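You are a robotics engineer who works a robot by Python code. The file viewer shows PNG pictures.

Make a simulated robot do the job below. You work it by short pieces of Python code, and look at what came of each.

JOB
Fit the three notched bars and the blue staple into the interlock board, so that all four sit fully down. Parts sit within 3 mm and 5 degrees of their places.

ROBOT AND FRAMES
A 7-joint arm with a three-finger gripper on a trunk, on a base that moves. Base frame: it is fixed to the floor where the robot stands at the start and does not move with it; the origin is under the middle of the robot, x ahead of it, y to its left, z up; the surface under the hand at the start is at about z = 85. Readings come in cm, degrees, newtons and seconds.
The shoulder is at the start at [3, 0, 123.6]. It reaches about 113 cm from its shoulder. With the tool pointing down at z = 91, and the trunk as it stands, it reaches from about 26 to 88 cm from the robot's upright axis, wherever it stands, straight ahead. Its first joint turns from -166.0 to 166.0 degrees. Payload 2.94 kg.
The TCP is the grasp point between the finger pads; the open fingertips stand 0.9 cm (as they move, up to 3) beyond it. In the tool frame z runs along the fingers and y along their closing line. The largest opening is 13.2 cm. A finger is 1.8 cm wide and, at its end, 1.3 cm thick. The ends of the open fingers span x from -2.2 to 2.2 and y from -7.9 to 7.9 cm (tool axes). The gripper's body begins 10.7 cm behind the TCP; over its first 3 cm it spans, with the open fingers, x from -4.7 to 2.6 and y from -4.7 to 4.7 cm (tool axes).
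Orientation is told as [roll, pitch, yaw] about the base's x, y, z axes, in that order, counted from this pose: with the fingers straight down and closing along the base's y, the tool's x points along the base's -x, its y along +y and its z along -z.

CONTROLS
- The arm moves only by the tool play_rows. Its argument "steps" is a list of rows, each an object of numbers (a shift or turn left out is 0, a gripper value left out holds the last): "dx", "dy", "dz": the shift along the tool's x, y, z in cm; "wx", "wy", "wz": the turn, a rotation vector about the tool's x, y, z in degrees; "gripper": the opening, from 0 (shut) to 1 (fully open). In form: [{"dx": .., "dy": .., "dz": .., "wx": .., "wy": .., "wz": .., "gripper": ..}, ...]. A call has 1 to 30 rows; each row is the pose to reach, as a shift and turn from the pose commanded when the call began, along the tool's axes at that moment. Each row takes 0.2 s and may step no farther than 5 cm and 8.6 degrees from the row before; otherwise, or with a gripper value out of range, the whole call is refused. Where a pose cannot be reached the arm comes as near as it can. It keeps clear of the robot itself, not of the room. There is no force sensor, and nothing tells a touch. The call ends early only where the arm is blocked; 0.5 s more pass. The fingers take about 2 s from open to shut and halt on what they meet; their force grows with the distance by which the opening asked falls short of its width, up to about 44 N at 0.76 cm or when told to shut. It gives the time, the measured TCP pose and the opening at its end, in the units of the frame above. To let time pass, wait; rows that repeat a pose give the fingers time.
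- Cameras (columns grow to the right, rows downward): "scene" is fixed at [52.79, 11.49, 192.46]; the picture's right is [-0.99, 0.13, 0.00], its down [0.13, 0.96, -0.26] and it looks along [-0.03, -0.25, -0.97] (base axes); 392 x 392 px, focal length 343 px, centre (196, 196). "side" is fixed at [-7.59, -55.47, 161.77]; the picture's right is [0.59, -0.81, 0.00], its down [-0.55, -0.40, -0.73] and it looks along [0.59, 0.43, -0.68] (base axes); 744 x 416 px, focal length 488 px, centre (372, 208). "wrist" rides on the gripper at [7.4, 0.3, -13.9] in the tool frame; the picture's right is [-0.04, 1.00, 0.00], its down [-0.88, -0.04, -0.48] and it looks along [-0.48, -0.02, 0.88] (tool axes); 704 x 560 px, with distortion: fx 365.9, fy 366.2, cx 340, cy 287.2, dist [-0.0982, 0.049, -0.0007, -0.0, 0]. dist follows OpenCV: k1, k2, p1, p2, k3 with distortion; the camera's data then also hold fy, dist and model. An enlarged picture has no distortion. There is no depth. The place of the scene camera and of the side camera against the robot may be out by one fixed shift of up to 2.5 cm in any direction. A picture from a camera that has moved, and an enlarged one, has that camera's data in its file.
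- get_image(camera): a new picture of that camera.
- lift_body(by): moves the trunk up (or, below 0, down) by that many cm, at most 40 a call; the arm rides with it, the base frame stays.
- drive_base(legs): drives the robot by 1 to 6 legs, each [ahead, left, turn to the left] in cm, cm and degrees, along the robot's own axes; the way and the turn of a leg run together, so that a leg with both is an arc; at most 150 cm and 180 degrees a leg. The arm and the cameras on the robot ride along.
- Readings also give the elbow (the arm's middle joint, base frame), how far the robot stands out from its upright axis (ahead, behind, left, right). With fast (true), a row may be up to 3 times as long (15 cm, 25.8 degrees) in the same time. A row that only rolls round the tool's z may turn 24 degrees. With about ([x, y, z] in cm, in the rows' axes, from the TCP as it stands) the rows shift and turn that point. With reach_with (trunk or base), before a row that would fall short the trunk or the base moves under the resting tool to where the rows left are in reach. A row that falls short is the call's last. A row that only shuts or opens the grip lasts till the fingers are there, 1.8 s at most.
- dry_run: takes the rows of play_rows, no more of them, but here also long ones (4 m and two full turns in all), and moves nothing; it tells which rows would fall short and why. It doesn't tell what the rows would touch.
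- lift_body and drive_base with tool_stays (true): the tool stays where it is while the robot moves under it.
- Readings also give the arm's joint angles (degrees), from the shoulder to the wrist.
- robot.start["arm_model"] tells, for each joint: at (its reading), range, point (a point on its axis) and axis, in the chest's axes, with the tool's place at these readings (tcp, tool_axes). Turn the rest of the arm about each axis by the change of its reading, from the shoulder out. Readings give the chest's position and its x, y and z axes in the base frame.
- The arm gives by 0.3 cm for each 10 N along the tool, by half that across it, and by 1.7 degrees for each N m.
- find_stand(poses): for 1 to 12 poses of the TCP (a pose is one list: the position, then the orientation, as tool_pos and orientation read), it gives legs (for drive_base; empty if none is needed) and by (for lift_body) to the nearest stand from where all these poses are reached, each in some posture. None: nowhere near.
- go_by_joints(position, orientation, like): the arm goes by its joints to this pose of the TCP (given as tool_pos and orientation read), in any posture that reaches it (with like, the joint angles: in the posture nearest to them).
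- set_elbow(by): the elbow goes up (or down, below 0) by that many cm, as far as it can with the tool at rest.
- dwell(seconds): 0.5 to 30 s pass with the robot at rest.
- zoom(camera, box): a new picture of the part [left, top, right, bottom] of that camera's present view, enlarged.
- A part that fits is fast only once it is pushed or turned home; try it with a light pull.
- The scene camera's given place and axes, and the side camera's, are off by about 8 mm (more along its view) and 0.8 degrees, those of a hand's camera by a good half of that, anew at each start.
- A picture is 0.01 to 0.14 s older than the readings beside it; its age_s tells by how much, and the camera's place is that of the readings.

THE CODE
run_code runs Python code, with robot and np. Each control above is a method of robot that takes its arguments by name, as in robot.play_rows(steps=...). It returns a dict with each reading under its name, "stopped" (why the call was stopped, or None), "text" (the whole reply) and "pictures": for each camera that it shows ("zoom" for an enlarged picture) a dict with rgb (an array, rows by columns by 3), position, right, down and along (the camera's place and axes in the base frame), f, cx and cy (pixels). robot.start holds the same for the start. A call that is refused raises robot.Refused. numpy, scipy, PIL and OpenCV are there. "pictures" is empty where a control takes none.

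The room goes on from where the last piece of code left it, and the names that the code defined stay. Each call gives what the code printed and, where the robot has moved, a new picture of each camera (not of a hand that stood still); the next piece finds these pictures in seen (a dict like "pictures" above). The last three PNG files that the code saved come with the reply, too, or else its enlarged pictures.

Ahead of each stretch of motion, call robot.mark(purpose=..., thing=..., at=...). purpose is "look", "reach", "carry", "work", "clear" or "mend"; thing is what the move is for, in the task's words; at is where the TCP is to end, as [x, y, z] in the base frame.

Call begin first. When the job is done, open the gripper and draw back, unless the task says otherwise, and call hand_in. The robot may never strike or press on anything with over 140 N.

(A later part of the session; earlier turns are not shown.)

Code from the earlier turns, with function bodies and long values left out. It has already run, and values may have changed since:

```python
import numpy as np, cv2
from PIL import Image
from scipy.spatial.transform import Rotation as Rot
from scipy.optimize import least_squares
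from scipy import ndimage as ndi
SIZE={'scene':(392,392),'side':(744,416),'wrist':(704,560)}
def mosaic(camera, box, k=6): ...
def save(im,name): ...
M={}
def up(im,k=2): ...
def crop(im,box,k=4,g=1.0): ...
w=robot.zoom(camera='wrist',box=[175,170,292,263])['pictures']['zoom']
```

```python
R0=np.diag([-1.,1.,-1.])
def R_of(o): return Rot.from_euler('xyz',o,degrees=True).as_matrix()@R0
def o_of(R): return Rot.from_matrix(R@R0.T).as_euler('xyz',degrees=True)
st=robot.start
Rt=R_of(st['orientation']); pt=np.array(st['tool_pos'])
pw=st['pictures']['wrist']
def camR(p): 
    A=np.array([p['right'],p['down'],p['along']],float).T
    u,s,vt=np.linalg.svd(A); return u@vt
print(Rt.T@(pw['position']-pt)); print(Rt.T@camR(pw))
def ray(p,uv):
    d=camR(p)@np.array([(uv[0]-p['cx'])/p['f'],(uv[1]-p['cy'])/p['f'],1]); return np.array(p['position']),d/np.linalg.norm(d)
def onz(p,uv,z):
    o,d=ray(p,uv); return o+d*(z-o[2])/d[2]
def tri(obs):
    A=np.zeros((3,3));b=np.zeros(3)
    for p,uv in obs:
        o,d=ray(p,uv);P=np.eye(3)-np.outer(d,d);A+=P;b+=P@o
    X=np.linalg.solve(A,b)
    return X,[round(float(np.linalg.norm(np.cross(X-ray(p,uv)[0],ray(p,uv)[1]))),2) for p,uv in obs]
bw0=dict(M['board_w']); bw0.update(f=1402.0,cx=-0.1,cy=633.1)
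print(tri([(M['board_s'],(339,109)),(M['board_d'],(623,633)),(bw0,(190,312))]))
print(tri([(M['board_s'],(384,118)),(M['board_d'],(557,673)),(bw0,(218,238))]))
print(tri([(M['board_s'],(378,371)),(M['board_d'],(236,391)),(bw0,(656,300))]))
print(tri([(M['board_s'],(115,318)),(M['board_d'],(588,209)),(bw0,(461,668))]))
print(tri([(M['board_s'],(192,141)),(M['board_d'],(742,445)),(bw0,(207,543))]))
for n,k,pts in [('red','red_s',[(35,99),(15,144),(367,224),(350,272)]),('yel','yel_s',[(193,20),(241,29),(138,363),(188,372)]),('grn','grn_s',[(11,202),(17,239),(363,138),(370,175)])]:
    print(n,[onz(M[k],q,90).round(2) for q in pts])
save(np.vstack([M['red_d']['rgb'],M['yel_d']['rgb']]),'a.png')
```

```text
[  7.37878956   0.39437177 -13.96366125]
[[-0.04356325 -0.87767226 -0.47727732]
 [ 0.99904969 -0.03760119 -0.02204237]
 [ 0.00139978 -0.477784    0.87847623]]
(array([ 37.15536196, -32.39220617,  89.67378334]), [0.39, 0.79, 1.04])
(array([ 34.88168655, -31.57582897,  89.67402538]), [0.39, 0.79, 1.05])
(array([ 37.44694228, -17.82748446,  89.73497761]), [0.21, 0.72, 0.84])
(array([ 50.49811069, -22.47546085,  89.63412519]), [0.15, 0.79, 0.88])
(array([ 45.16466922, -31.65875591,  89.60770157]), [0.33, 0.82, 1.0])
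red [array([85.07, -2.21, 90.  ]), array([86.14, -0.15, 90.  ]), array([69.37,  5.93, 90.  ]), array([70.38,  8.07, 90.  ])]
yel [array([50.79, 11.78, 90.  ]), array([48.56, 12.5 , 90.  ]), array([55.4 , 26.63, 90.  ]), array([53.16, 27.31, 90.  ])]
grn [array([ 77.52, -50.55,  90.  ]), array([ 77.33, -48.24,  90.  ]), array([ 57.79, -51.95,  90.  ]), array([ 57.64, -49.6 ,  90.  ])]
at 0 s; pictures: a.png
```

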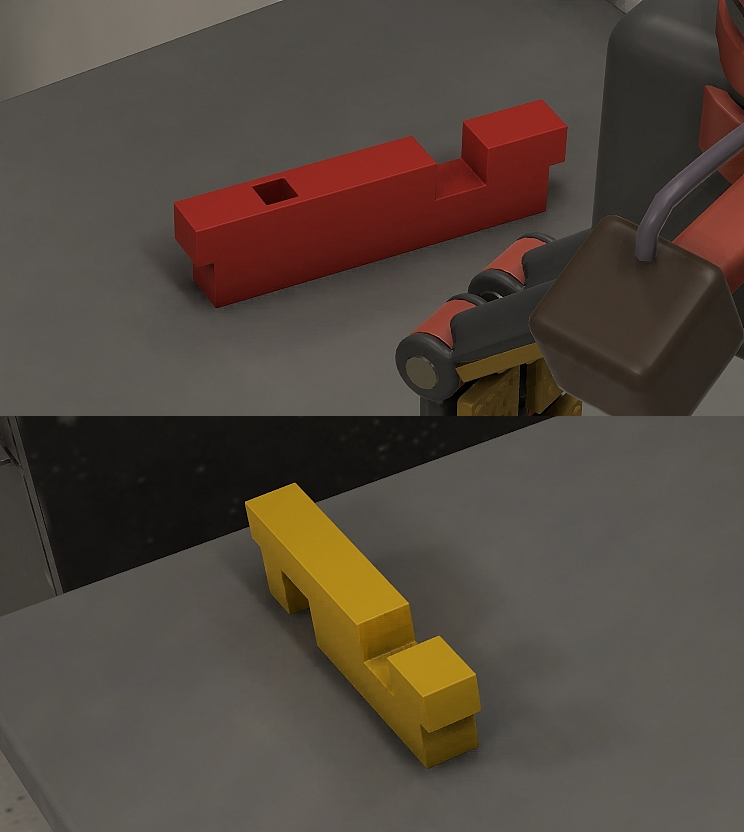

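```python
def Rz(a): 
    a=np.radians(a); c,s=np.cos(a),np.sin(a); return np.array([[c,-s,0],[s,c,0],[0,0,1.]])
def Rv(v): return Rot.from_rotvec(np.radians(v)).as_matrix()
P=dict(zt=85.,bx=44.3,by=-19.,byaw=-19.6,hb=3.,sd=2.5,w=2.4,d=3.55,vA0=-13.5,vA1=3.5,vB0=-11.5,vB1=3.5,uC0=-6.9,uC1=6.9,
 W=2.3,H=4.5,ov=1.,hov=2.,nw=2.5,nd=2.2,
 red_x=77.7,red_y=2.9,red_a=-27.,red_L=17.5,red_n=3.9,red_h=-4.7,hs=1.5,
 yel_x=52.,yel_y=19.5,yel_a=72.5,yel_L=15.6,yel_n=3.55,yel_n2=-3.55,
 grn_x=67.6,grn_y=-50.,grn_a=4.,grn_L=19.7,grn_n=5.,grn_h=-6.,hr=0.75,
 blu_x=41.,blu_y=-48.,blu_a=71.,blu_z=91.,blu_L=11.,blu_W=2.,blu_T=1.5)
for c in ('scene','side','wrist'):
    for i in range(6): P[f'{c}{i}']=0.
for i in range(3): P[f'sh{i}']=0.
WC_p=Rt.T@(pw['position']-pt); WC_R=Rt.T@camR(pw)
def campose(p,P):
    c=p['cam']; dp=np.array([P[f'{c}{i}'] for i in range(3)]); dr=np.array([P[f'{c}{i}'] for i in range(3,6)])
    if '_R' not in p: p['_R']=camR(p)
    R=p['_R']; o=np.array(p['position'],float)
    o2=o+R@dp; R2=R@Rv(dr)
    if c!='wrist': o2=o2+np.array([P['sh0'],P['sh1'],P['sh2']])
    elif 'stn' in p and p['stn']+'_0' in P:
        s=p['stn']; e=np.array([P[f'{s}_{i}'] for i in range(6)]); E=Rv(e[3:]); t=ST[s][0]
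        o2=t+e[:3]+E@(o2-t); R2=E@R2
    return o2,R2
def proj(p,X,P):
    o,R=campose(p,P); Y=(np.atleast_2d(X)-o)@R
    return np.stack([p['cx']+p['f']*Y[:,0]/Y[:,2],p['cy']+p['f']*Y[:,1]/Y[:,2]],1)
def frame(n,P):
    if n=='board': return np.array([P['bx'],P['by'],P['zt']+P['hb']]),Rz(P['byaw'])
    if n=='blu': return np.array([P['blu_x'],P['blu_y'],P['blu_z']]),Rz(P['blu_a'])
    return np.array([P[n+'_x'],P[n+'_y'],P['zt']+P['H']]),Rz(P[n+'_a'])
obs=[]
def add(pic,n,expr,uv): obs.append((pic,n,compile(expr,'e','eval'),np.array(uv,float),expr))
bpts={'Ai0':'-d+w/2,vA0,0','Ao0':'-d-w/2,vA0,0','Ai1':'-d+w/2,vA1,0','Ao1':'-d-w/2,vA1,0','Bi0':'d-w/2,vB0,0','Bo0':'d+w/2,vB0,0','Bi1':'d-w/2,vB1,0','Bo1':'d+w/2,vB1,0',
'C1m':'uC1,-w/2,0','C1p':'uC1,w/2,0','C0m':'uC0,-w/2,0','C0p':'uC0,w/2,0','Bom':'d+w/2,-w/2,0','Bim':'d-w/2,-w/2,0','Aim':'-d+w/2,-w/2,0','Aom':'-d-w/2,-w/2,0','Bop':'d+w/2,w/2,0','Bip':'d-w/2,w/2,0','Aip':'-d+w/2,w/2,0','Aop':'-d-w/2,w/2,0'}
for k,uv in dict(Ai0=(339,109),Ao0=(384,118),Ai1=(273,429),Ao1=(320,438),Bo0=(192,141),Bi0=(238,150),Bo1=(128,427),Bi1=(175,436),C1m=(115,318),C1p=(105,361),C0m=(378,371),C0p=(369,415),Bom=(152,324),Bim=(198,334),Aim=(288,352),Aom=(333,361),Bop=(141,369),Bip=(188,378),Aip=(279,397),Aop=(326,407)).items(): add(M['board_s'],'board',bpts[k],uv)
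for k,uv in dict(Ao0=(557,673),Ai0=(623,633),Ao1=(226,277),Ai1=(289,247),Bi0=(682,480),Bo0=(742,445),Bi1=(385,159),Bo1=(444,131),C0m=(236,391),C0p=(196,342),C1m=(588,209),C1p=(545,165),Aom=(297,362),Aim=(360,329),Bim=(483,266),Bom=(542,234),Aop=(254,313),Aip=(318,280),Bip=(438,219),Bop=(498,188)).items(): add(M['board_d'],'board',bpts[k],uv)
for k,uv in dict(Ao0=(218,238),Ai0=(190,312),Bi0=(233,480),Bo0=(207,543),C0m=(656,300),C0p=(723,322),Aom=(620,366),Aop=(689,388),Ao1=(735,403),Bim=(518,561),Bom=(484,623),C1m=(461,668)).items(): add(bw0,'board',bpts[k],uv)
add(M['board_d'],'board','-d+w/2,w/2,-sd',(319,324)); add(M['board_d'],'board','d+w/2,w/2,-sd',(497,231)); add(M['board_d'],'board','d-w/2,w/2,-sd',(437,264))
h=lambda x,y,ox=0,oy=0:((x-ox)/2,(y-oy)/2)
for e,uv in [('red_L/2,-W/2,0',(70,197)),('red_L/2,W/2,0',(31,287)),('-red_L/2,-W/2,0',(735,449)),('-red_L/2,W/2,0',(699,544)),('red_n+nw/2,-W/2,0',(215,253)),('red_n+nw/2,W/2,0',(177,344)),('red_n-nw/2,-W/2,0',(309,290)),('red_n-nw/2,W/2,0',(271,380)),('red_h+hs/2,-hs/2,0',(541,396)),('red_h-hs/2,-hs/2,0',(600,418)),('red_h-hs/2,hs/2,0',(577,478)),('red_h+hs/2,hs/2,0',(518,457))]: add(M['red_s'],'red',e,h(*uv))
for e,uv in [('-red_L/2,W/2,0',(174,202)),('-red_L/2,-W/2,0',(196,231)),('red_L/2,W/2,0',(542,99)),('red_L/2,-W/2,0',(568,126)),('red_n+nw/2,W/2,0',(462,121)),('red_n+nw/2,-W/2,0',(488,148)),('red_n-nw/2,W/2,0',(412,136)),('red_n-nw/2,-W/2,0',(437,164)),('red_n-nw/2,-W/2,-nd',(436,199)),('red_n+nw/2,-W/2,-nd',(486,184)),('-red_L/2+ov,-W/2,-H',(216,307)),('red_L/2-ov,-W/2,-H',(546,210)),('-red_L/2,-W/2,-hov',(198,268)),('red_L/2,-W/2,-hov',(565,161))]: add(M['red_d'],'red',e,uv)
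for e,uv in [('-yel_L/2,-W/2,0',(1171,40)),('-yel_L/2,W/2,0',(1267,58)),('yel_L/2,-W/2,0',(1061,726)),('yel_L/2,W/2,0',(1160,745)),('yel_n2-nw/2,-W/2,0',(1151,167)),('yel_n2-nw/2,W/2,0',(1247,184)),('yel_n2+nw/2,-W/2,0',(1132,277)),('yel_n2+nw/2,W/2,0',(1229,294))]: add(M['yel_s'],'yel',e,h(*uv,784,0))
for e,uv in [('yel_L/2,W/2,0',(245,501)),('yel_L/2,-W/2,0',(296,483)),('-yel_L/2,W/2,0',(422,698)),('-yel_L/2,-W/2,0',(476,674)),('yel_n2-nw/2,W/2,0',(388,657)),('yel_n2-nw/2,-W/2,0',(441,635)),('yel_n2+nw/2,W/2,0',(358,624)),('yel_n2+nw/2,-W/2,0',(409,602)),('-yel_L/2+ov,W/2,-H',(428,768)),('-yel_L/2+ov,-W/2,-H',(479,746)),('yel_n-nw/2,W/2,-H',(318,645)),('yel_n+nw/2,W/2,-H',(290,614))]: add(M['yel_d'],'yel',e,(uv[0],uv[1]-416))
for e,uv in [('grn_L/2,-W/2,0',(22,1187)),('grn_L/2,W/2,0',(34,1262)),('-grn_L/2,-W/2,0',(726,1060)),('-grn_L/2,W/2,0',(740,1134)),('grn_L/2-ov,W/2,-H',(101,1329)),('-grn_L/2+ov,W/2,-H',(729,1215)),('grn_n+nw/2,W/2,-H',(158,1319)),('grn_n-nw/2,W/2,-H',(246,1303)),('grn_h,0,0',(601,1120))]: add(M['grn_s'],'grn',e,h(*uv,0,784))
for e,uv in [('-grn_L/2,W/2,0',(258,412)),('-grn_L/2,-W/2,0',(333,444)),('grn_L/2,W/2,0',(433,38)),('grn_L/2,-W/2,0',(501,62)),('-grn_L/2+ov,W/2,-H',(233,478)),('-grn_L/2+ov,-W/2,-H',(305,510)),('grn_h,0,0',(331,350))]: add(M['grn_d'],'grn',e,uv)
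for e,uv in [('-grn_L/2,-W/2,0',(269,106)),('-grn_L/2,W/2,0',(343,100)),('grn_L/2,-W/2,0',(383,538)),('grn_L/2,W/2,0',(447,533)),('-grn_L/2+ov,-W/2,-H',(297,46)),('-grn_L/2+ov,W/2,-H',(366,40)),('grn_h,0,0',(329,195))]: add(M['grn_w'],'grn',e,uv)
for e,uv in [('-blu_L/2,-blu_W/2,0',(1189,933)),('-blu_L/2,blu_W/2,0',(1263,946)),('blu_L/2,-blu_W/2,0',(1112,1270)),('blu_L/2,blu_W/2,0',(1190,1284))]: add(M['blu_s'],'blu',e,h(*uv,784,784))
for e,uv in [('blu_L/2,blu_W/2,0',(217,67)),('blu_L/2,-blu_W/2,0',(273,29)),('-blu_L/2,blu_W/2,0',(523,382)),('-blu_L/2,-blu_W/2,0',(578,340)),('-blu_L/2,blu_W/2,-blu_T',(508,412)),('blu_L/2,blu_W/2,-blu_T',(207,98))]: add(M['blu_d'],'blu',e,uv)
for e,uv in [('-blu_L/2,blu_W/2,0',(76,245)),('-blu_L/2,-blu_W/2,0',(67,329)),('blu_L/2,blu_W/2,0',(557,375)),('blu_L/2,-blu_W/2,0',(538,458))]: add(M['blu_w'],'blu',e,uv)
PRI={'zt':(85,0.6)}
for c,sp,sr in (('scene',.6,.5),('side',.6,.5),('wrist',.3,.3)):
    for i in range(6): PRI[f'{c}{i}']=(0,sp*(1.5 if i==2 else 1) if i<3 else sr)
for i in range(3): PRI[f'sh{i}']=(0,1.2)
def solve(P,keys,resf,PRI,loss='soft_l1',verbose=True):
    def F(x):
        Q=dict(P); Q.update(zip(keys,x))
        return np.concatenate([resf(Q),[(Q[k]-m)/s for k,(m,s) in PRI.items() if k in keys]])
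    r=least_squares(F,[P[k] for k in keys],loss=loss,f_scale=2.0,x_scale='jac')
    Q=dict(P); Q.update(zip(keys,map(float,r.x)))
    C=np.linalg.pinv(r.jac.T@r.jac); sd=dict(zip(keys,np.sqrt(np.diag(C))))
    if verbose: print('; '.join(f'{k} {Q[k]:.3f}±{sd[k]:.3f}' for k in keys))
    return Q,sd
def res_pts(Q):
    out=[]
    for pic,n,e,uv,_ in obs:
        o,R=frame(n,Q); out.append((proj(pic,o+R@np.array(eval(e,{},Q)),Q)[0]-uv)/(2. if n=='blu' else 1.))
    return np.concatenate(out)
P,sd=solve(P,[k for k in P if k!='hr'],res_pts,PRI)
r=res_pts(P).reshape(-1,2); print(np.sqrt((r**2).mean()))
for o_,q in zip(obs,r):
    if np.hypot(*q)>2: print(o_[0]['cam'],o_[1],o_[4],q.round(1))
```

```text
zt 85.314±0.461; bx 45.384±0.377; by -17.595±0.365; byaw -19.760±0.234; hb 2.849±0.047; sd 2.280±0.044; w 2.498±0.024; d 3.705±0.033; vA0 -15.389±0.135; vA1 3.030±0.034; vB0 -11.938±0.106; vB1 4.510±0.047; uC0 -7.237±0.065; uC1 6.921±0.064; W 2.337±0.024; H 4.260±0.045; ov 0.782±0.023; hov 1.870±0.045; nw 2.536±0.032; nd 1.868±0.045; red_x 78.919±0.580; red_y 4.766±0.522; red_a -27.761±0.251; red_L 17.833±0.160; red_n 3.694±0.039; red_h -4.730±0.053; hs 1.532±0.037; yel_x 53.125±0.462; yel_y 21.503±0.604; yel_a 72.540±0.251; yel_L 15.597±0.141; yel_n 3.858±0.065; yel_n2 -3.558±0.040; grn_x 68.576±0.491; grn_y -48.229±0.378; grn_a 3.755±0.240; grn_L 19.779±0.178; grn_n 6.210±0.072; grn_h -6.183±0.063; blu_x 39.337±0.357; blu_y -51.201±0.350; blu_a 70.443±0.295; blu_z 90.801±0.436; blu_L 10.885±0.102; blu_W 2.100±0.043; blu_T 1.644±0.089; scene0 -0.088±0.490; scene1 0.434±0.532; scene2 0.466±0.672; scene3 -0.277±0.098; scene4 -0.135±0.165; scene5 0.168±0.227; side0 0.063±0.460; side1 -0.277±0.518; side2 -0.672±0.656; side3 -0.251±0.055; side4 -0.268±0.174; side5 -0.333±0.160; wrist0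 -0.068±0.297; wrist1 -0.078±0.292; wrist2 0.160±0.391; wrist3 0.524±0.099; wrist4 0.228±0.165; wrist5 0.279±0.208; sh0 0.632±0.545; sh1 1.185±0.549; sh2 0.362±0.657
0.534739356402953
scene board -d-w/2,-w/2,0 [2.1 0.8]
at 0 s; pictures: none, as the robot has not moved
```

```python
P.update(ou0=-9.6,ou1=9.6,ov0=-18.,ov1=9.,nd2=2.4)
# outer board outline guess from scene picture
o,R=frame('board',P)
def backz(p,uv,z,Q):
    o,R=campose(p,Q); d=R@np.array([(uv[0]-p['cx'])/p['f'],(uv[1]-p['cy'])/p['f'],1]); return o+d*(z-o[2])/d[2]
for uv in [(90,250),(435,330),(230,55),(220,502)]: print(R.T@(backz(M['board_s'],uv,o[2],P)-o))
def profile(t,Q):
    L=Q[t+'_L']/2;H=Q['H'];ov=Q['ov'];hv=Q['hov'];n=Q['nw']/2;nd=Q['nd'];n2=Q['nd2']
    top=[];bot=[]
    if t=='red': c=Q['red_n']; top=[(c-n,0),(c-n,-nd),(c+n,-nd),(c+n,0)]
    if t=='yel': c=Q['yel_n2']; top=[(c-n,0),(c-n,-nd),(c+n,-nd),(c+n,0)]
    if t in('yel','grn'): c=Q[t+'_n']; bot=[(c+n,-H),(c+n,-H+n2),(c-n,-H+n2),(c-n,-H)]
    return np.array([(-L,0)]+top+[(L,0),(L,-hv),(L-ov,-hv),(L-ov,-H)]+bot+[(-L+ov,-H),(-L+ov,-hv),(-L,-hv)])
def circ(cx,cy,z,r,n=12):
    a=np.linspace(0,2*np.pi,n+1); r=r*(1+(1/np.cos(np.pi/n)-1)*0.67); p=np.stack([cx+r*np.cos(a),cy+r*np.sin(a),np.full(n+1,z)],1); return [(p[i],p[i+1]) for i in range(n)]
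def loop(pts): return [(pts[i],pts[(i+1)%len(pts)]) for i in range(len(pts))]
def segs(t,Q):
    if t=='board':
        d=Q['d'];w=Q['w']/2
        pts=[(-d-w,Q['vA0']),(-d+w,Q['vA0']),(-d+w,-w),(d-w,-w),(d-w,Q['vB0']),(d+w,Q['vB0']),(d+w,-w),(Q['uC1'],-w),(Q['uC1'],w),(d+w,w),(d+w,Q['vB1']),(d-w,Q['vB1']),(d-w,w),(-d+w,w),(-d+w,Q['vA1']),(-d-w,Q['vA1']),(-d-w,w),(Q['uC0'],w),(Q['uC0'],-w),(-d-w,-w)]
        S=loop([(a,b,0) for a,b in pts]); a,b,c,e=Q['ou0'],Q['ou1'],Q['ov0'],Q['ov1']
        S+=[((a+1,c,0),(b-1,c,0)),((b,c+1,0),(b,e-1,0)),((b-1,e,0),(a+1,e,0)),((a,e-1,0),(a,c+1,0))]
        return np.array(S,float)
    if t=='blu': return blusegs(Q)
    pr=profile(t,Q); W=Q['W']/2
    S=loop([(x,-W,z) for x,z in pr])+loop([(x,W,z) for x,z in pr])+[((x,-W,z),(x,W,z)) for x,z in pr]
    if t=='red': c=Q['red_h'];s=Q['hs']/2; S+=loop([(c-s,-s,0),(c+s,-s,0),(c+s,s,0),(c-s,s,0)])
    if t=='grn': S+=circ(Q['grn_h'],0,0,Q['hr'])
    return np.array(S,float)
def blusegs(Q):
    L=Q['blu_L']/2;W=Q['blu_W']/2;T=Q['blu_T']
    top=[(-L,-W,0),(L,-W,0),(L,W,0),(-L,W,0)];bot=[(x,y,-T) for x,y,_ in top]
    return np.array(loop(top)+loop(bot)+list(zip(top,bot)),float)
def boxes(t,Q):
    if t=='board':
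        d=Q['d'];w=Q['w']/2
        us=sorted([Q['ou0'],Q['uC0'],-d-w,-d+w,d-w,d+w,Q['uC1'],Q['ou1']]); B=[]
        for a,b in zip(us[:-1],us[1:]):
            m=(a+b)/2
            if abs(m+d)<w: g=(Q['vA0'],Q['vA1'])
            elif abs(m-d)<w: g=(Q['vB0'],Q['vB1'])
            elif Q['uC0']<m<Q['uC1']: g=(-w,w)
            else: g=(0,0)
            B+=[((a,Q['ov0'],-Q['hb']),(b,g[0],0)),((a,g[1],-Q['hb']),(b,Q['ov1'],0))]
        return np.array(B,float)
    if t=='blu': return np.array([((-Q['blu_L']/2,-Q['blu_W']/2,-Q['blu_T']),(Q['blu_L']/2,Q['blu_W']/2,0))])
    pr=profile(t,Q);W=Q['W']/2; xs=np.unique(pr[:,0].round(6));B=[]
    for a,b in zip(xs[:-1],xs[1:]):
        m=(a+b)/2; zs=sorted(p[1] for p,q in loop(list(pr)) if min(p[0],q[0])<m<max(p[0],q[0]))
        B.append(((a,-W,zs[0]),(b,W,zs[-1])))
    return np.array(B,float)
def frame(n,Q):
    if n=='board': return np.array([Q['bx'],Q['by'],Q['zt']+Q['hb']]),Rz(Q['byaw'])
    if callable(FR.get(n)): return FR[n](Q)
    if n+'_rx' in Q: return np.array([Q[n+'_x'],Q[n+'_y'],Q[n+'_z']]),Rz(Q[n+'_a'])@Rv([Q[n+'_rx'],Q[n+'_ry'],0])
    if n=='blu': return np.array([Q['blu_x'],Q['blu_y'],Q['blu_z']]),Rz(Q['blu_a'])
    return np.array([Q[n+'_x'],Q[n+'_y'],Q['zt']+Q['H']]),Rz(Q[n+'_a'])
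FR={}; ST={}
typ=lambda n:'board' if n.startswith('board') else n[:3]
def occluded(X,cam,names,Q,eps=0.04):
    occ=np.zeros(len(X),bool)
    for n in names:
        o,R=frame(n,Q); B=boxes(typ(n),Q); Xl=(X-o)@R; cl=(cam-o)@R
        D=cl-Xl; D/=np.linalg.norm(D,axis=1)[:,None]; D[np.abs(D)<1e-9]=1e-9
        for lo,hi in B:
            t1=(lo-Xl)/D;t2=(hi-Xl)/D
            tn=np.minimum(t1,t2).max(1);tf=np.maximum(t1,t2).min(1)
            occ|=(tf-np.maximum(tn,0))>eps
    return occ
def imgf(p):
    if '_f' not in p: p['_f']=ndi.gaussian_filter((p['rgb'].astype(np.float32)/255)**1.5*255,(0.6,0.6,0))
    return p['_f']
def find_edges(p,n,Q,others=(),rng=4,step=7,thr=2.5,mask=None,skip=()):
    o,R=frame(n,Q); S=segs(typ(n),Q)@R.T+o; cam,_=campose(p,Q); im=imgf(p); Hh,Ww=im.shape[:2]
    ids=[];ts=[]
    for i,(a,b) in enumerate(S):
        if i in skip: continue
        uv=proj(p,np.array([a,b]),Q); l=min(np.linalg.norm(uv[1]-uv[0]),1500)
        small=(typ(n)=='grn' and i>=len(S)-12)
        if small: t=[0.25,0.75]
        elif l<14: continue
        else: m=max(1,int((l-10)/step)); t=5/l+(np.arange(m)+.5)/m*(1-10/l)
        ids+=[i]*len(t); ts+=list(t)
    ids=np.array(ids);ts=np.array(ts)
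    X=S[ids,0]+(S[ids,1]-S[ids,0])*ts[:,None]
    uv=proj(p,X,Q); T=proj(p,X+(S[ids,1]-S[ids,0])*1e-3,Q)-uv; T/=np.linalg.norm(T,axis=1)[:,None]; N=np.stack([-T[:,1],T[:,0]],1)
    ok=~occluded(X,cam,[n]+list(others),Q)&(uv[:,0]>rng+4)&(uv[:,0]<Ww-rng-4)&(uv[:,1]>rng+4)&(uv[:,1]<Hh-rng-4)
    mask=p.get('mask') if mask is None else mask
    if mask is not None: ok&=~mask[uv[:,1].astype(int).clip(0,Hh-1),uv[:,0].astype(int).clip(0,Ww-1)]
    ids,ts,uv,T,N=ids[ok],ts[ok],uv[ok],T[ok],N[ok]
    if len(ids)==0: return None
    s=np.arange(-rng-1,rng+1.01,0.25); a=np.arange(-3,4)
    pts=uv[:,None,None,:]+s[None,:,None,None]*N[:,None,None,:]+a[None,None,:,None]*T[:,None,None,:]-0.5
    prof=np.stack([ndi.map_coordinates(im[...,c],[pts[...,1],pts[...,0]],order=1,mode='nearest').mean(2) for c in range(3)],-1)
    g=np.linalg.norm(prof[:,4:]-prof[:,:-4],axis=2); sc=s[2:-2]
    j=(g*np.exp(-0.5*(sc/(rng*0.9))**2)).argmax(1); off=np.zeros(len(j)); good=np.zeros(len(j),bool)
    for k in range(len(j)):
        i=j[k]
        while 0<i<len(sc)-1 and max(g[k,i-1],g[k,i+1])>g[k,i]: i+=1 if g[k,i+1]>g[k,i-1] else -1
        if i<3 or i>len(sc)-4 or g[k,i]<thr: continue
        lo=max(0,i-6);hi=min(len(sc),i+7); w=np.maximum(g[k,lo:hi]-0.6*g[k,i],0); off[k]=(w*sc[lo:hi]).sum()/w.sum(); good[k]=True
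    # drop samples that lie close to another visible edge
    from scipy.spatial import cKDTree
    tr=cKDTree(uv)
    for k,nb in enumerate(tr.query_ball_point(uv,8)):
        for m in nb:
            if ids[m]!=ids[k] and abs(T[m]@T[k])>0.95 and abs((uv[m]-uv[k])@N[k])<3.0 and not(typ(n)=='grn' and ids[k]>=len(S)-12): good[k]=False
    ids,ts,uv,N,off=ids[good],ts[good],uv[good],N[good],off[good]
    if len(ids)==0: return None
    cnt=np.bincount(ids)[ids]
    return dict(p=p,n=n,ids=ids,ts=ts,q=uv+N*off[:,None],N=N,w=1/(0.5*np.sqrt(1+cnt/3.)))
def eres(e,Q,cache=None):
    n=e['n']
    if cache is not None and n in cache: S=cache[n]
    else:
        o,R=frame(n,Q); S=segs(typ(n),Q)@R.T+o
        if cache is not None: cache[n]=S
    X=S[e['ids'],0]+(S[e['ids'],1]-S[e['ids'],0])*e['ts'][:,None]
    return ((proj(e['p'],X,Q)-e['q'])*e['N']).sum(1)
def fit(Q,keys,views,PRI,rngs=(4,3,2.5),verbose=True,extra=None):
    for it,rng in enumerate(rngs):
        E=[find_edges(v[0],v[1],Q,v[2] if len(v)>2 else (),rng=rng,skip=v[3] if len(v)>3 else ()) for v in views]; E=[e for e in E if e]
        for e in E: e['rw']=np.ones(len(e['ids']))
        for k in range(2):
            def rf(Q):
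                c={}; return np.concatenate([eres(e,Q,c)*e['w']*e['rw'] for e in E]+([extra(Q)] if extra else []))
            if it>0 or k>0:
                for e in E: e['rw']=1/np.sqrt(1+(eres(e,Q)/(rng/4))**2)
            Q,sd=solve(Q,keys,rf,PRI,verbose=verbose and it==len(rngs)-1 and k==1)
    if verbose: print(' | '.join(f"{e['p']['cam']}:{e['n']} n={len(e['ids'])} med={np.median(np.abs(eres(e,Q))):.2f}" for e in E))
    return Q,E
def overlay(p,names,Q,E=(),k=2,box=None):
    im=cv2.resize(p['rgb'],None,fx=k,fy=k,interpolation=cv2.INTER_CUBIC); cam,_=campose(p,Q)
    for n in names:
        o,R=frame(n,Q); S=segs(typ(n),Q)@R.T+o
        X=np.concatenate([a+(b-a)*np.linspace(0,1,max(3,int(np.linalg.norm(b-a)*6)))[:,None] for a,b in S])
        X=X[~occluded(X,cam,names,Q)]
        for u,v in proj(p,X,Q)*k-0.5:
            if 0<=u<im.shape[1] and 0<=v<im.shape[0]: cv2.circle(im,(int(round(u)),int(round(v))),1,(255,0,255) if n=='board' else (0,255,255),-1)
    for e in E:
        if e['p'] is p:
            for (u,v),r in zip(e['q']*k-0.5,eres(e,Q)):
                if abs(r)>1: cv2.circle(im,(int(round(u)),int(round(v))),2,(255,255,255),1)
    if box is not None: im=im[box[1]*k:box[3]*k,box[0]*k:box[2]*k]
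    return im
```

```text
[ 9.04239218 -4.64905726  0.        ]
[-9.7966301  -4.07632289  0.        ]
[  3.99029466 -17.31628399   0.        ]
[-0.55215261  7.44729076  0.        ]
at 0 s; pictures: none, as the robot has not moved
```

```python
import time
P.update(ou0=-9.8,ou1=9.04,ov0=-17.32,ov1=7.45)
m=np.zeros(M['board_w']['rgb'].shape[:2],np.uint8); cv2.fillPoly(m,[np.array([(395,275),(500,275),(545,320),(704,325),(704,563),(370,563),(372,420),(388,380)])],1); M['board_w']['mask']=m>0
V0=[(M[k],{'board':'board'}.get(k[:-2],k[:-2])) for k in M if not k.startswith('blu')]
camkeys=[f'{c}{i}' for c in ('scene','side','wrist') for i in range(6)]+['sh0','sh1','sh2']
boardkeys='zt bx by byaw hb w d vA0 vA1 vB0 vB1 uC0 uC1 ou0 ou1 ov0 ov1'.split()
dimkeys='W H ov hov nw nd nd2 red_L red_n red_h hs yel_L yel_n yel_n2 grn_L grn_n grn_h hr'.split()
posekeys=[n+s for n in('red','yel','grn') for s in('_x','_y','_a')]
t0=time.time()
P,E=fit(P,camkeys+boardkeys+dimkeys+posekeys,V0,PRI,rngs=(4,2.5))
print(time.time()-t0)
save(np.vstack([np.hstack([overlay(M['red_s'],['red'],P,E),overlay(M['yel_s'],['yel'],P,E)]),np.hstack([overlay(M['grn_s'],['grn'],P,E),overlay(M['red_d'],['red'],P,E,box=[180,10,572,402])])]),'a.png')
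save(overlay(M['board_w'],['board'],P,E),'b.png')
```

```text
scene0 -0.088±0.482; scene1 0.385±0.520; scene2 0.488±0.669; scene3 -0.320±0.044; scene4 -0.164±0.100; scene5 0.137±0.223; side0 0.031±0.452; side1 -0.308±0.519; side2 -0.655±0.652; side3 -0.272±0.026; side4 -0.245±0.168; side5 -0.355±0.157; wrist0 -0.068±0.297; wrist1 -0.074±0.292; wrist2 0.145±0.389; wrist3 0.498±0.054; wrist4 0.231±0.120; wrist5 0.286±0.203; sh0 0.611±0.529; sh1 1.170±0.535; sh2 0.440±0.653; zt 85.260±0.454; bx 45.418±0.367; by -17.582±0.351; byaw -19.766±0.230; hb 2.908±0.031; w 2.509±0.022; d 3.715±0.032; vA0 -15.421±0.133; vA1 3.037±0.028; vB0 -11.952±0.103; vB1 4.524±0.041; uC0 -7.244±0.063; uC1 6.950±0.061; ou0 -9.755±0.087; ou1 9.155±0.079; ov0 -17.328±0.149; ov1 7.422±0.064; W 2.343±0.021; H 4.300±0.038; ov 0.806±0.011; hov 1.851±0.019; nw 2.530±0.025; nd 1.938±0.022; nd2 2.450±0.034; red_L 17.885±0.155; red_n 3.708±0.034; red_h -4.700±0.043; hs 1.527±0.021; yel_L 15.623±0.136; yel_n 3.875±0.043; yel_n2 -3.562±0.034; grn_L 19.889±0.172; grn_n 6.182±0.056; grn_h -6.190±0.054; hr 0.768±0.007; red_x 78.956±0.565; red_y 4.799±0.512; red_a -27.868±0.235; yel_x 53.134±0.452; yel_y 21.530±0.592; yel_a 72.577±0.233; grn_x 68.662±0.478; grn_y -48.239±0.362; grn_a 3.739±0.232
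scene:board n=403 med=0.05 | side:board n=542 med=0.05 | wrist:board n=305 med=0.04 | scene:red n=117 med=0.21 | scene:yel n=58 med=0.04 | scene:grn n=176 med=0.13 | side:red n=205 med=0.22 | side:yel n=178 med=0.17 | side:grn n=127 med=0.10 | wrist:grn n=268 med=0.12
4.986498594284058
at 0 s; pictures: a.png, b.png
```

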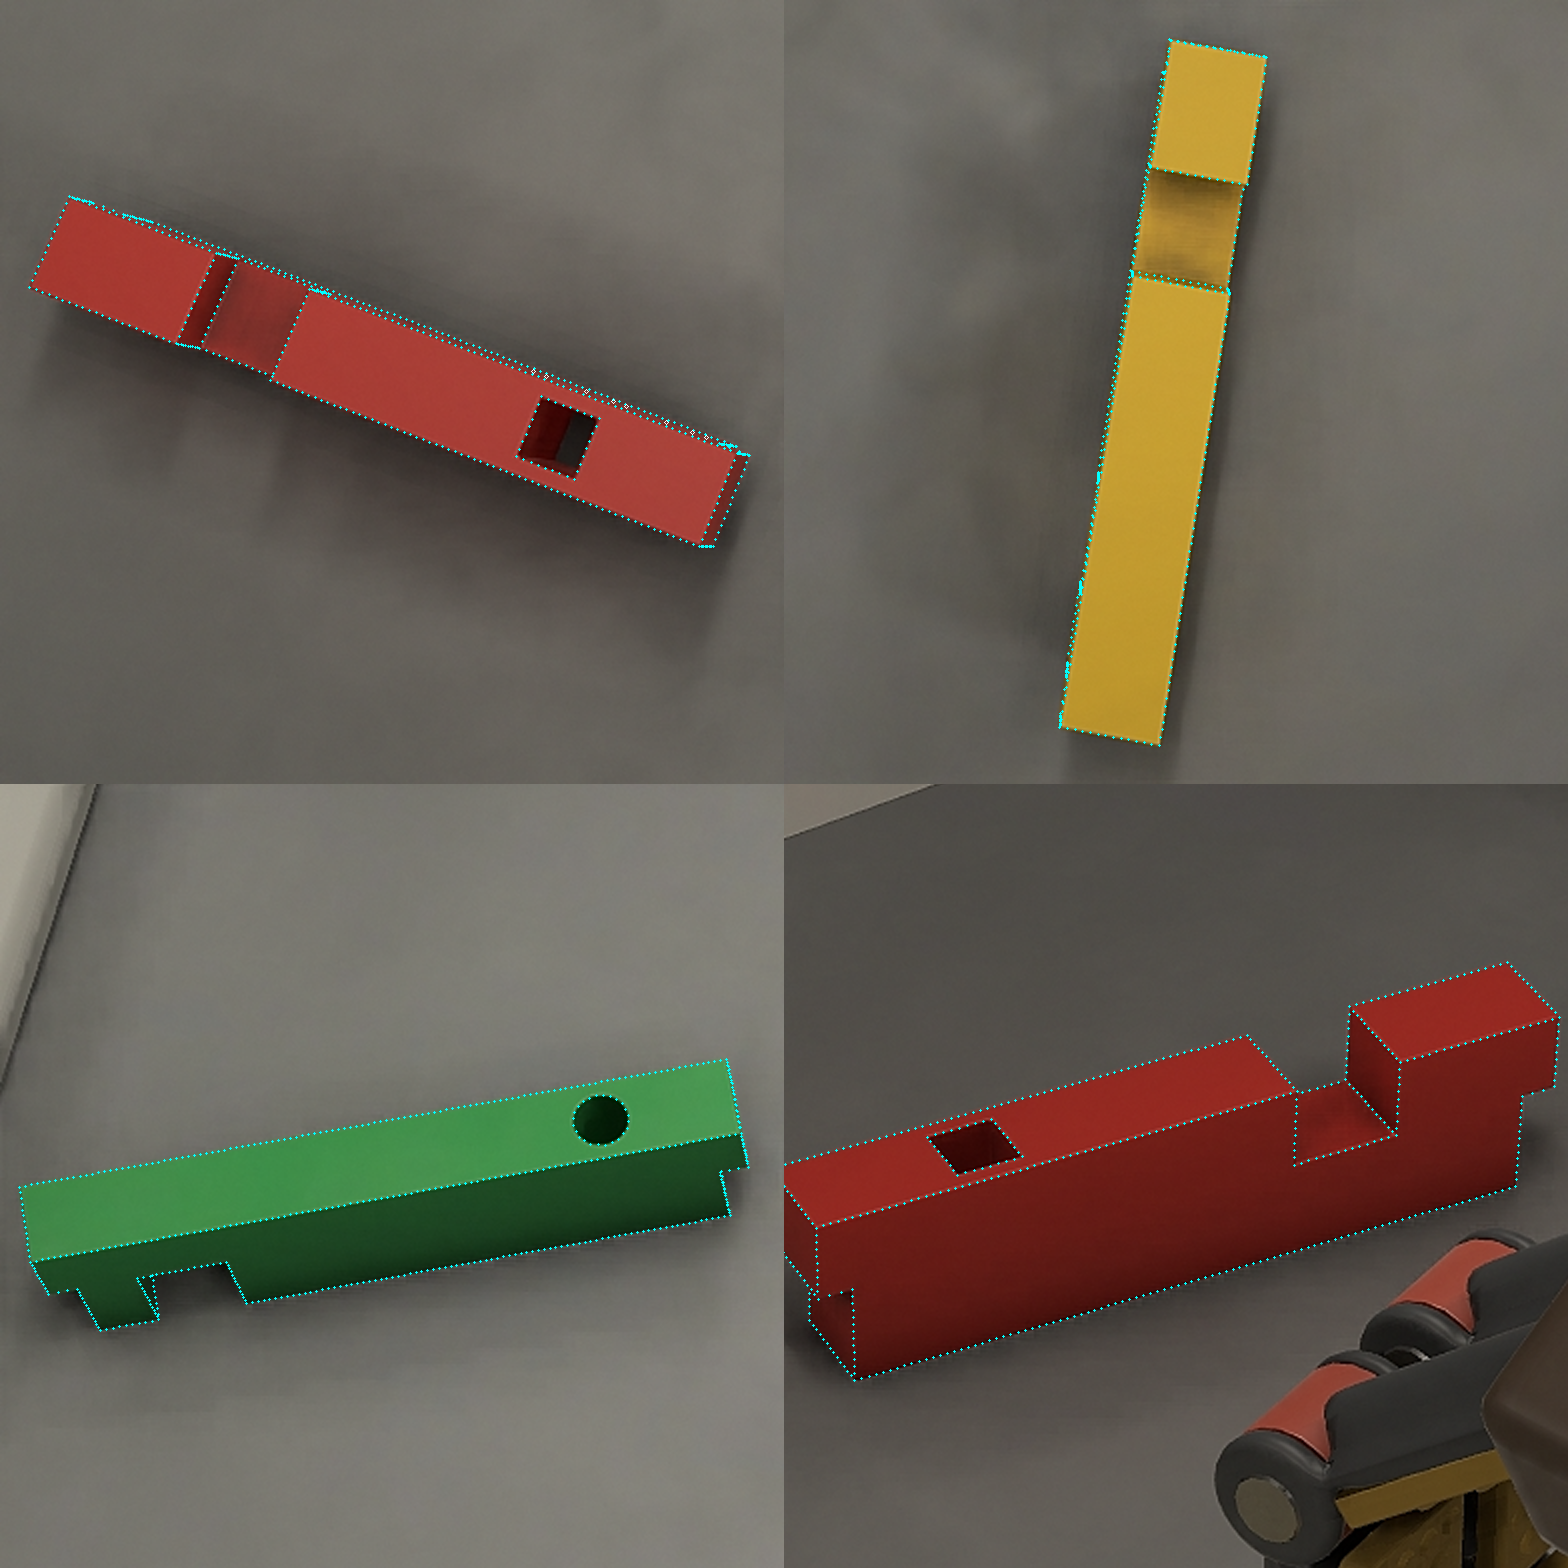

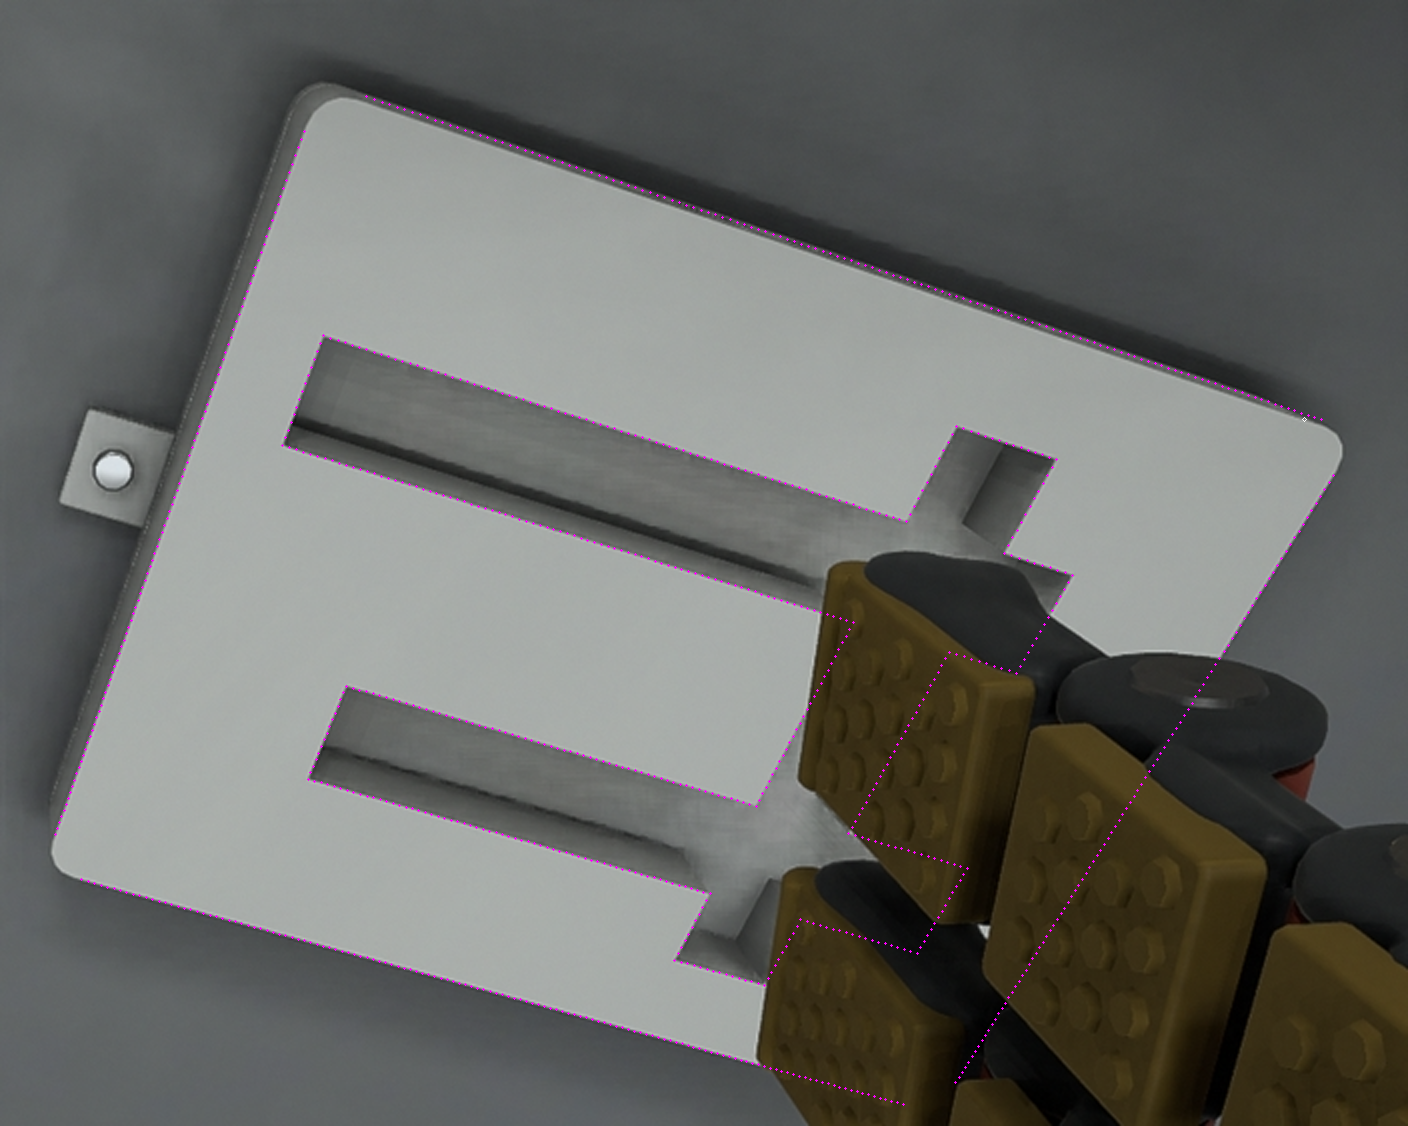

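```python
from scipy.interpolate import PchipInterpolator
from scipy.spatial.transform import Slerp
CMD=[np.array(st['tool_pos'],float),R_of(st['orientation']),1.0]
LOG=[]
def mkrows(poses,grips=None,base=None):
    p0,R0_=(base or CMD)[:2]; rows=[]
    for i,(p,R) in enumerate(poses):
        d=R0_.T@(np.array(p)-p0); w=np.degrees(Rot.from_matrix(R0_.T@R).as_rotvec())
        r=dict(dx=float(d[0]),dy=float(d[1]),dz=float(d[2]),wx=float(w[0]),wy=float(w[1]),wz=float(w[2]))
        if grips is not None and grips[i] is not None: r['gripper']=float(grips[i])
        rows.append(r)
    return rows
def bez(ctrl,t):
    c=np.array(ctrl,float)
    while len(c)>1: c=c[:-1]*(1-t)+c[1:]*t
    return c[0]
def plan(ctrl,R1,vmax=4.2,wmax=7.5,rot=(0,1),nmin=2,ramp=0.25,base=None):
    p0,Ra=(base or CMD)[:2]; C=[p0]+[np.array(c,float) for c in ctrl]
    tt=np.linspace(0,1,400); pp=np.array([bez(C,t) for t in tt]); s=np.r_[0,np.cumsum(np.linalg.norm(np.diff(pp,axis=0),axis=1))]; L=s[-1]
    sl=Slerp([0,1],Rot.from_matrix([Ra,R1]))
    def trap(x,r):
        x=np.clip(x,0,1); v=1/(1-r)
        return np.where(x<r,v*x*x/(2*r),np.where(x>1-r,1-v*(1-x)**2/(2*r),v*(x-r/2)))
    for n in range(nmin,80):
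        x=np.arange(1,n+1)/n; u=trap(x,ramp)
        ps=np.stack([np.interp(u*L,s,pp[:,k]) for k in range(3)],1) if L>1e-6 else np.repeat(p0[None],n,0)
        Rs=sl(np.clip(trap((x-rot[0])/(rot[1]-rot[0]),0.2),0,1)).as_matrix()
        dp=np.linalg.norm(np.diff(np.vstack([p0,ps]),axis=0),axis=1).max()
        allR=[Ra]+list(Rs); dw=max(np.degrees(Rot.from_matrix(a.T@b).magnitude()) for a,b in zip(allR[:-1],allR[1:]))
        if dp<=vmax and dw<=wmax: break
    return list(zip(ps,Rs))
def show(r): print({k:r[k] for k in ('t','tool_pos','orientation','opening','joint angles','stopped','chest position','robot x, y, heading') if k in r})
def play(poses,grips=None):
    global last
    r=robot.play_rows(steps=mkrows(poses,grips)); last=r
    CMD[0],CMD[1]=np.array(poses[-1][0],float),np.array(poses[-1][1])
    if grips is not None:
        g=[x for x in grips if x is not None]
        if g: CMD[2]=g[-1]
    show(r); print('cmd',CMD[0].round(2),o_of(CMD[1]).round(2),'meas-cmd',(np.array(r['tool_pos'])-CMD[0]).round(2),(np.array(r['orientation'])-o_of(CMD[1])).round(2))
    LOG.append((CMD[0].copy(),CMD[1].copy(),r)); return r
Ry=lambda a:R_of([0,0,a])
def at(n,xyz,Q=None):
    o,R=frame(n,Q or P); return o+R@np.array(xyz,float)
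g=at('red',(-0.3,0,0)); print(g)
hov=g+[0,0,10]
ps=plan([hov+[-4,-4,10],hov],Ry(P['red_a'])); print(len(ps))
print(robot.dry_run(steps=mkrows(ps))['text'])
b=at('board',(P['d'],-4,2))
seq=[(hov,Ry(P['red_a'])),(g,Ry(P['red_a'])),(hov,Ry(P['red_a'])),(b+[0,0,8],Ry(70.2)),(b,Ry(70.2)),(b+[0,0,8],Ry(70.2)),(at('yel',(0,0,8)),Ry(72.5)),(at('yel',(0,0,0)),Ry(72.5))]
print(robot.dry_run(steps=mkrows(seq))['text'])
seq=[(at('grn',(0,0,12)),Ry(3.7)),(at('grn',(0,0,0)),Ry(3.7)),(at('grn',(0,0,12)),Ry(3.7)),(at('board',(-3.7,-6,10)),Ry(70)),(at('board',(-3.7,-6,2)),Ry(70)),(at('blu',(0,0,10)),Ry(70)),(at('blu',(0,0,0)),Ry(70))]
print(robot.dry_run(steps=mkrows(seq))['text'])
```

```text
[78.69042148  4.93918779 89.56023071]
22
every row is in reach
every row is in reach
every row is in reach
at 0 s; pictures: scene, wrist, side
```

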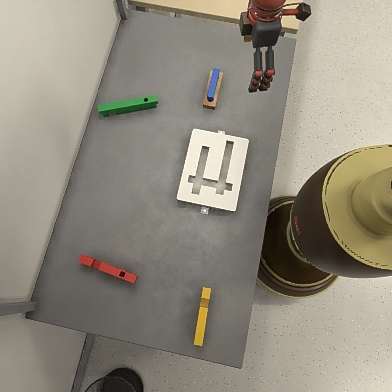

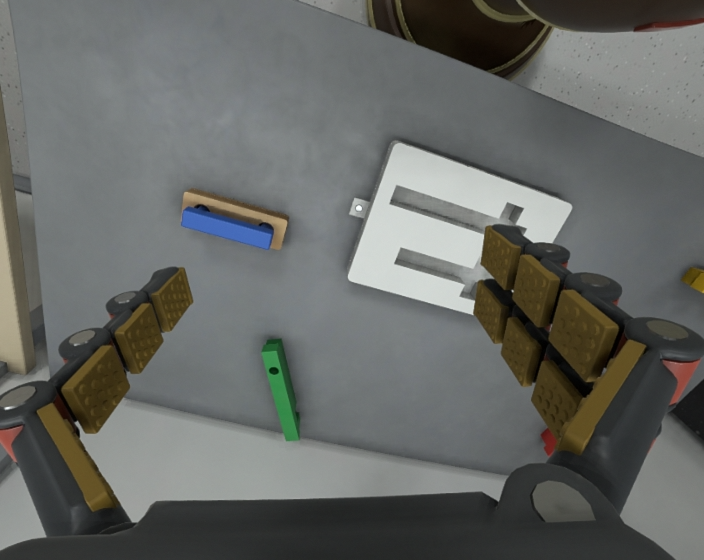

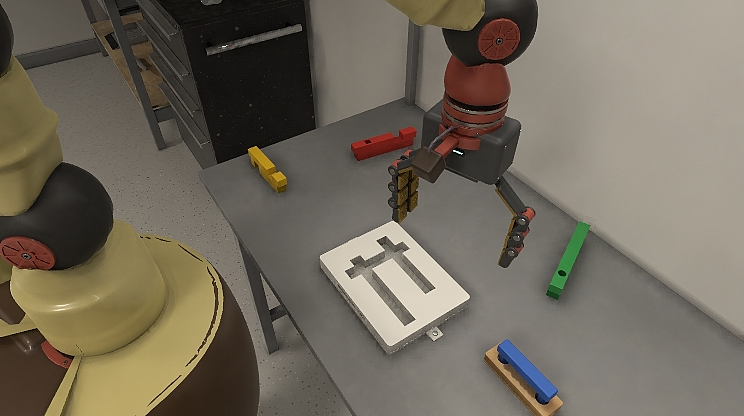

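```python
G0={'d':mosaic('side',[380,135,545,275]),'s':mosaic('scene',[235,30,300,95]),'w':robot.get_image(camera='wrist')['pictures']['wrist']}
ST['s0']=(pt.copy(),Rt.copy())
for k in ('board_w','grn_w','blu_w'): M[k]['stn']='s0'
robot.mark(purpose='reach',thing='red notched bar',at=[float(x) for x in g])
hov=g+[0,0,8.5]
ps=plan([hov+[-4,-4,12],hov],Ry(P['red_a']))
n=len(ps)
r=play(ps,[1+(0.38-1)*min(1,(i+1)/(n*0.7)) for i in range(n)])
```

```text
{'t': 5.6, 'tool_pos': [78.65, 4.73, 98.52], 'orientation': [-0.1, -0.1, -27.7], 'opening': 5.0, 'joint angles': [-3.6, 47.0, 16.2, 60.1, -0.2, 56.2, 31.4], 'stopped': None, 'chest position': [0.8, 0.14, 123.55], 'robot x, y, heading': [-0.13, -0.36, -0.1]}
cmd [78.69  4.94 98.06] [  0.     0.   -27.87] meas-cmd [-0.04 -0.21  0.46] [-0.1  -0.1   0.17]
at 6 s; pictures: scene, wrist, side, 050_zoom.png, 051_zoom.png, 052_zoom.png
```

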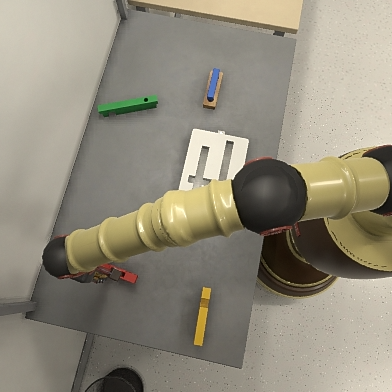

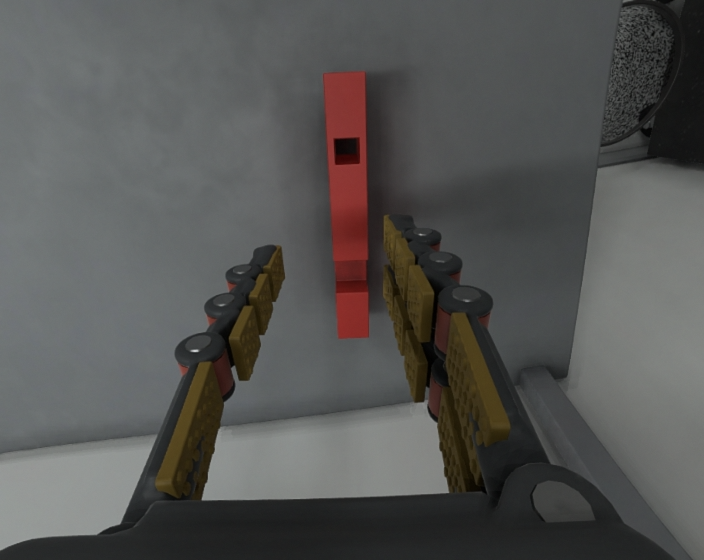

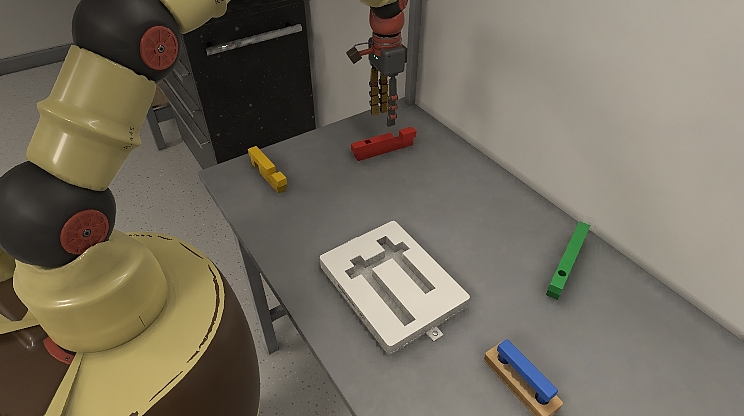

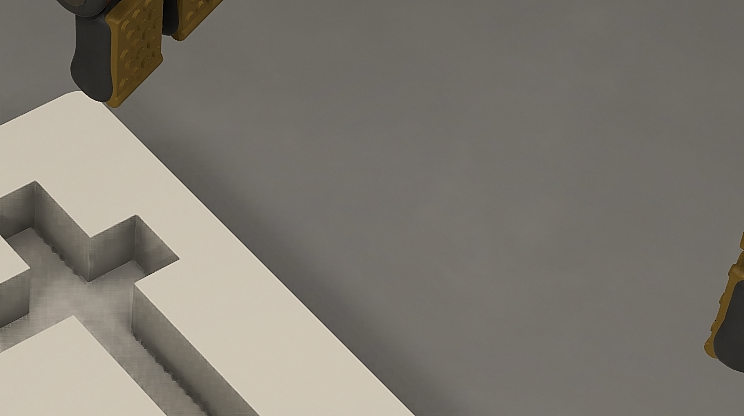

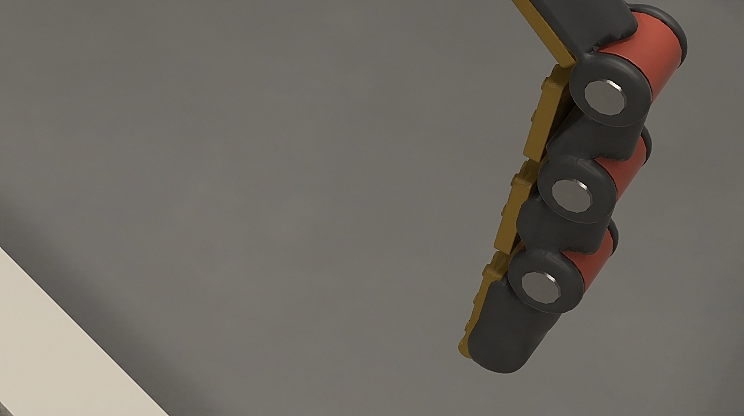

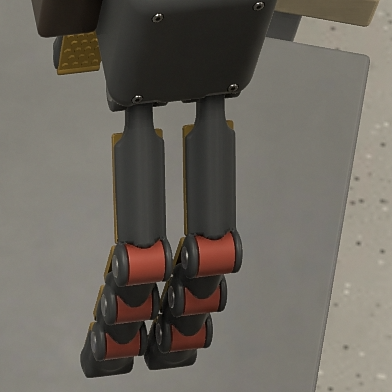

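```python
def wz(box,stn):
    p=robot.zoom(camera='wrist',box=[float(b) for b in box])['pictures']['zoom']; p['cam']='wrist'; p['stn']=stn; return p
def station(s,r,sp=0.08,sr=0.1):
    ST[s]=(np.array(r['tool_pos'],float),R_of(r['orientation']))
    for i in range(6): P[f'{s}_{i}']=0.; PRI[f'{s}_{i}']=(0,sp if i<3 else sr)
    return [f'{s}_{i}' for i in range(6)]
stkeys=station('s0',st)+station('s1',last)
M['red_w1']=wz([170,55,540,350],'s1')
p=M['red_w1']; print(ST['s1'][1].T@(p['position']-ST['s1'][0]), Rot.from_matrix((ST['s1'][1].T@camR(p)).T@WC_R).as_rotvec(degrees=True))
G1={'d':mosaic('side',[335,30,440,165]),'s':mosaic('scene',[70,235,135,300]),'w':wz([200,190,480,410],'s1')}
save(overlay(p,['red'],P),'a.png'); save(G1['d'],'b.png'); save(up(G1['w']),'c.png')
```

```text
[  7.38259854   0.40159481 -13.87362823] [-0.1707499   0.0069151   0.00322946]
at 6 s; pictures: a.png, b.png, c.png
```

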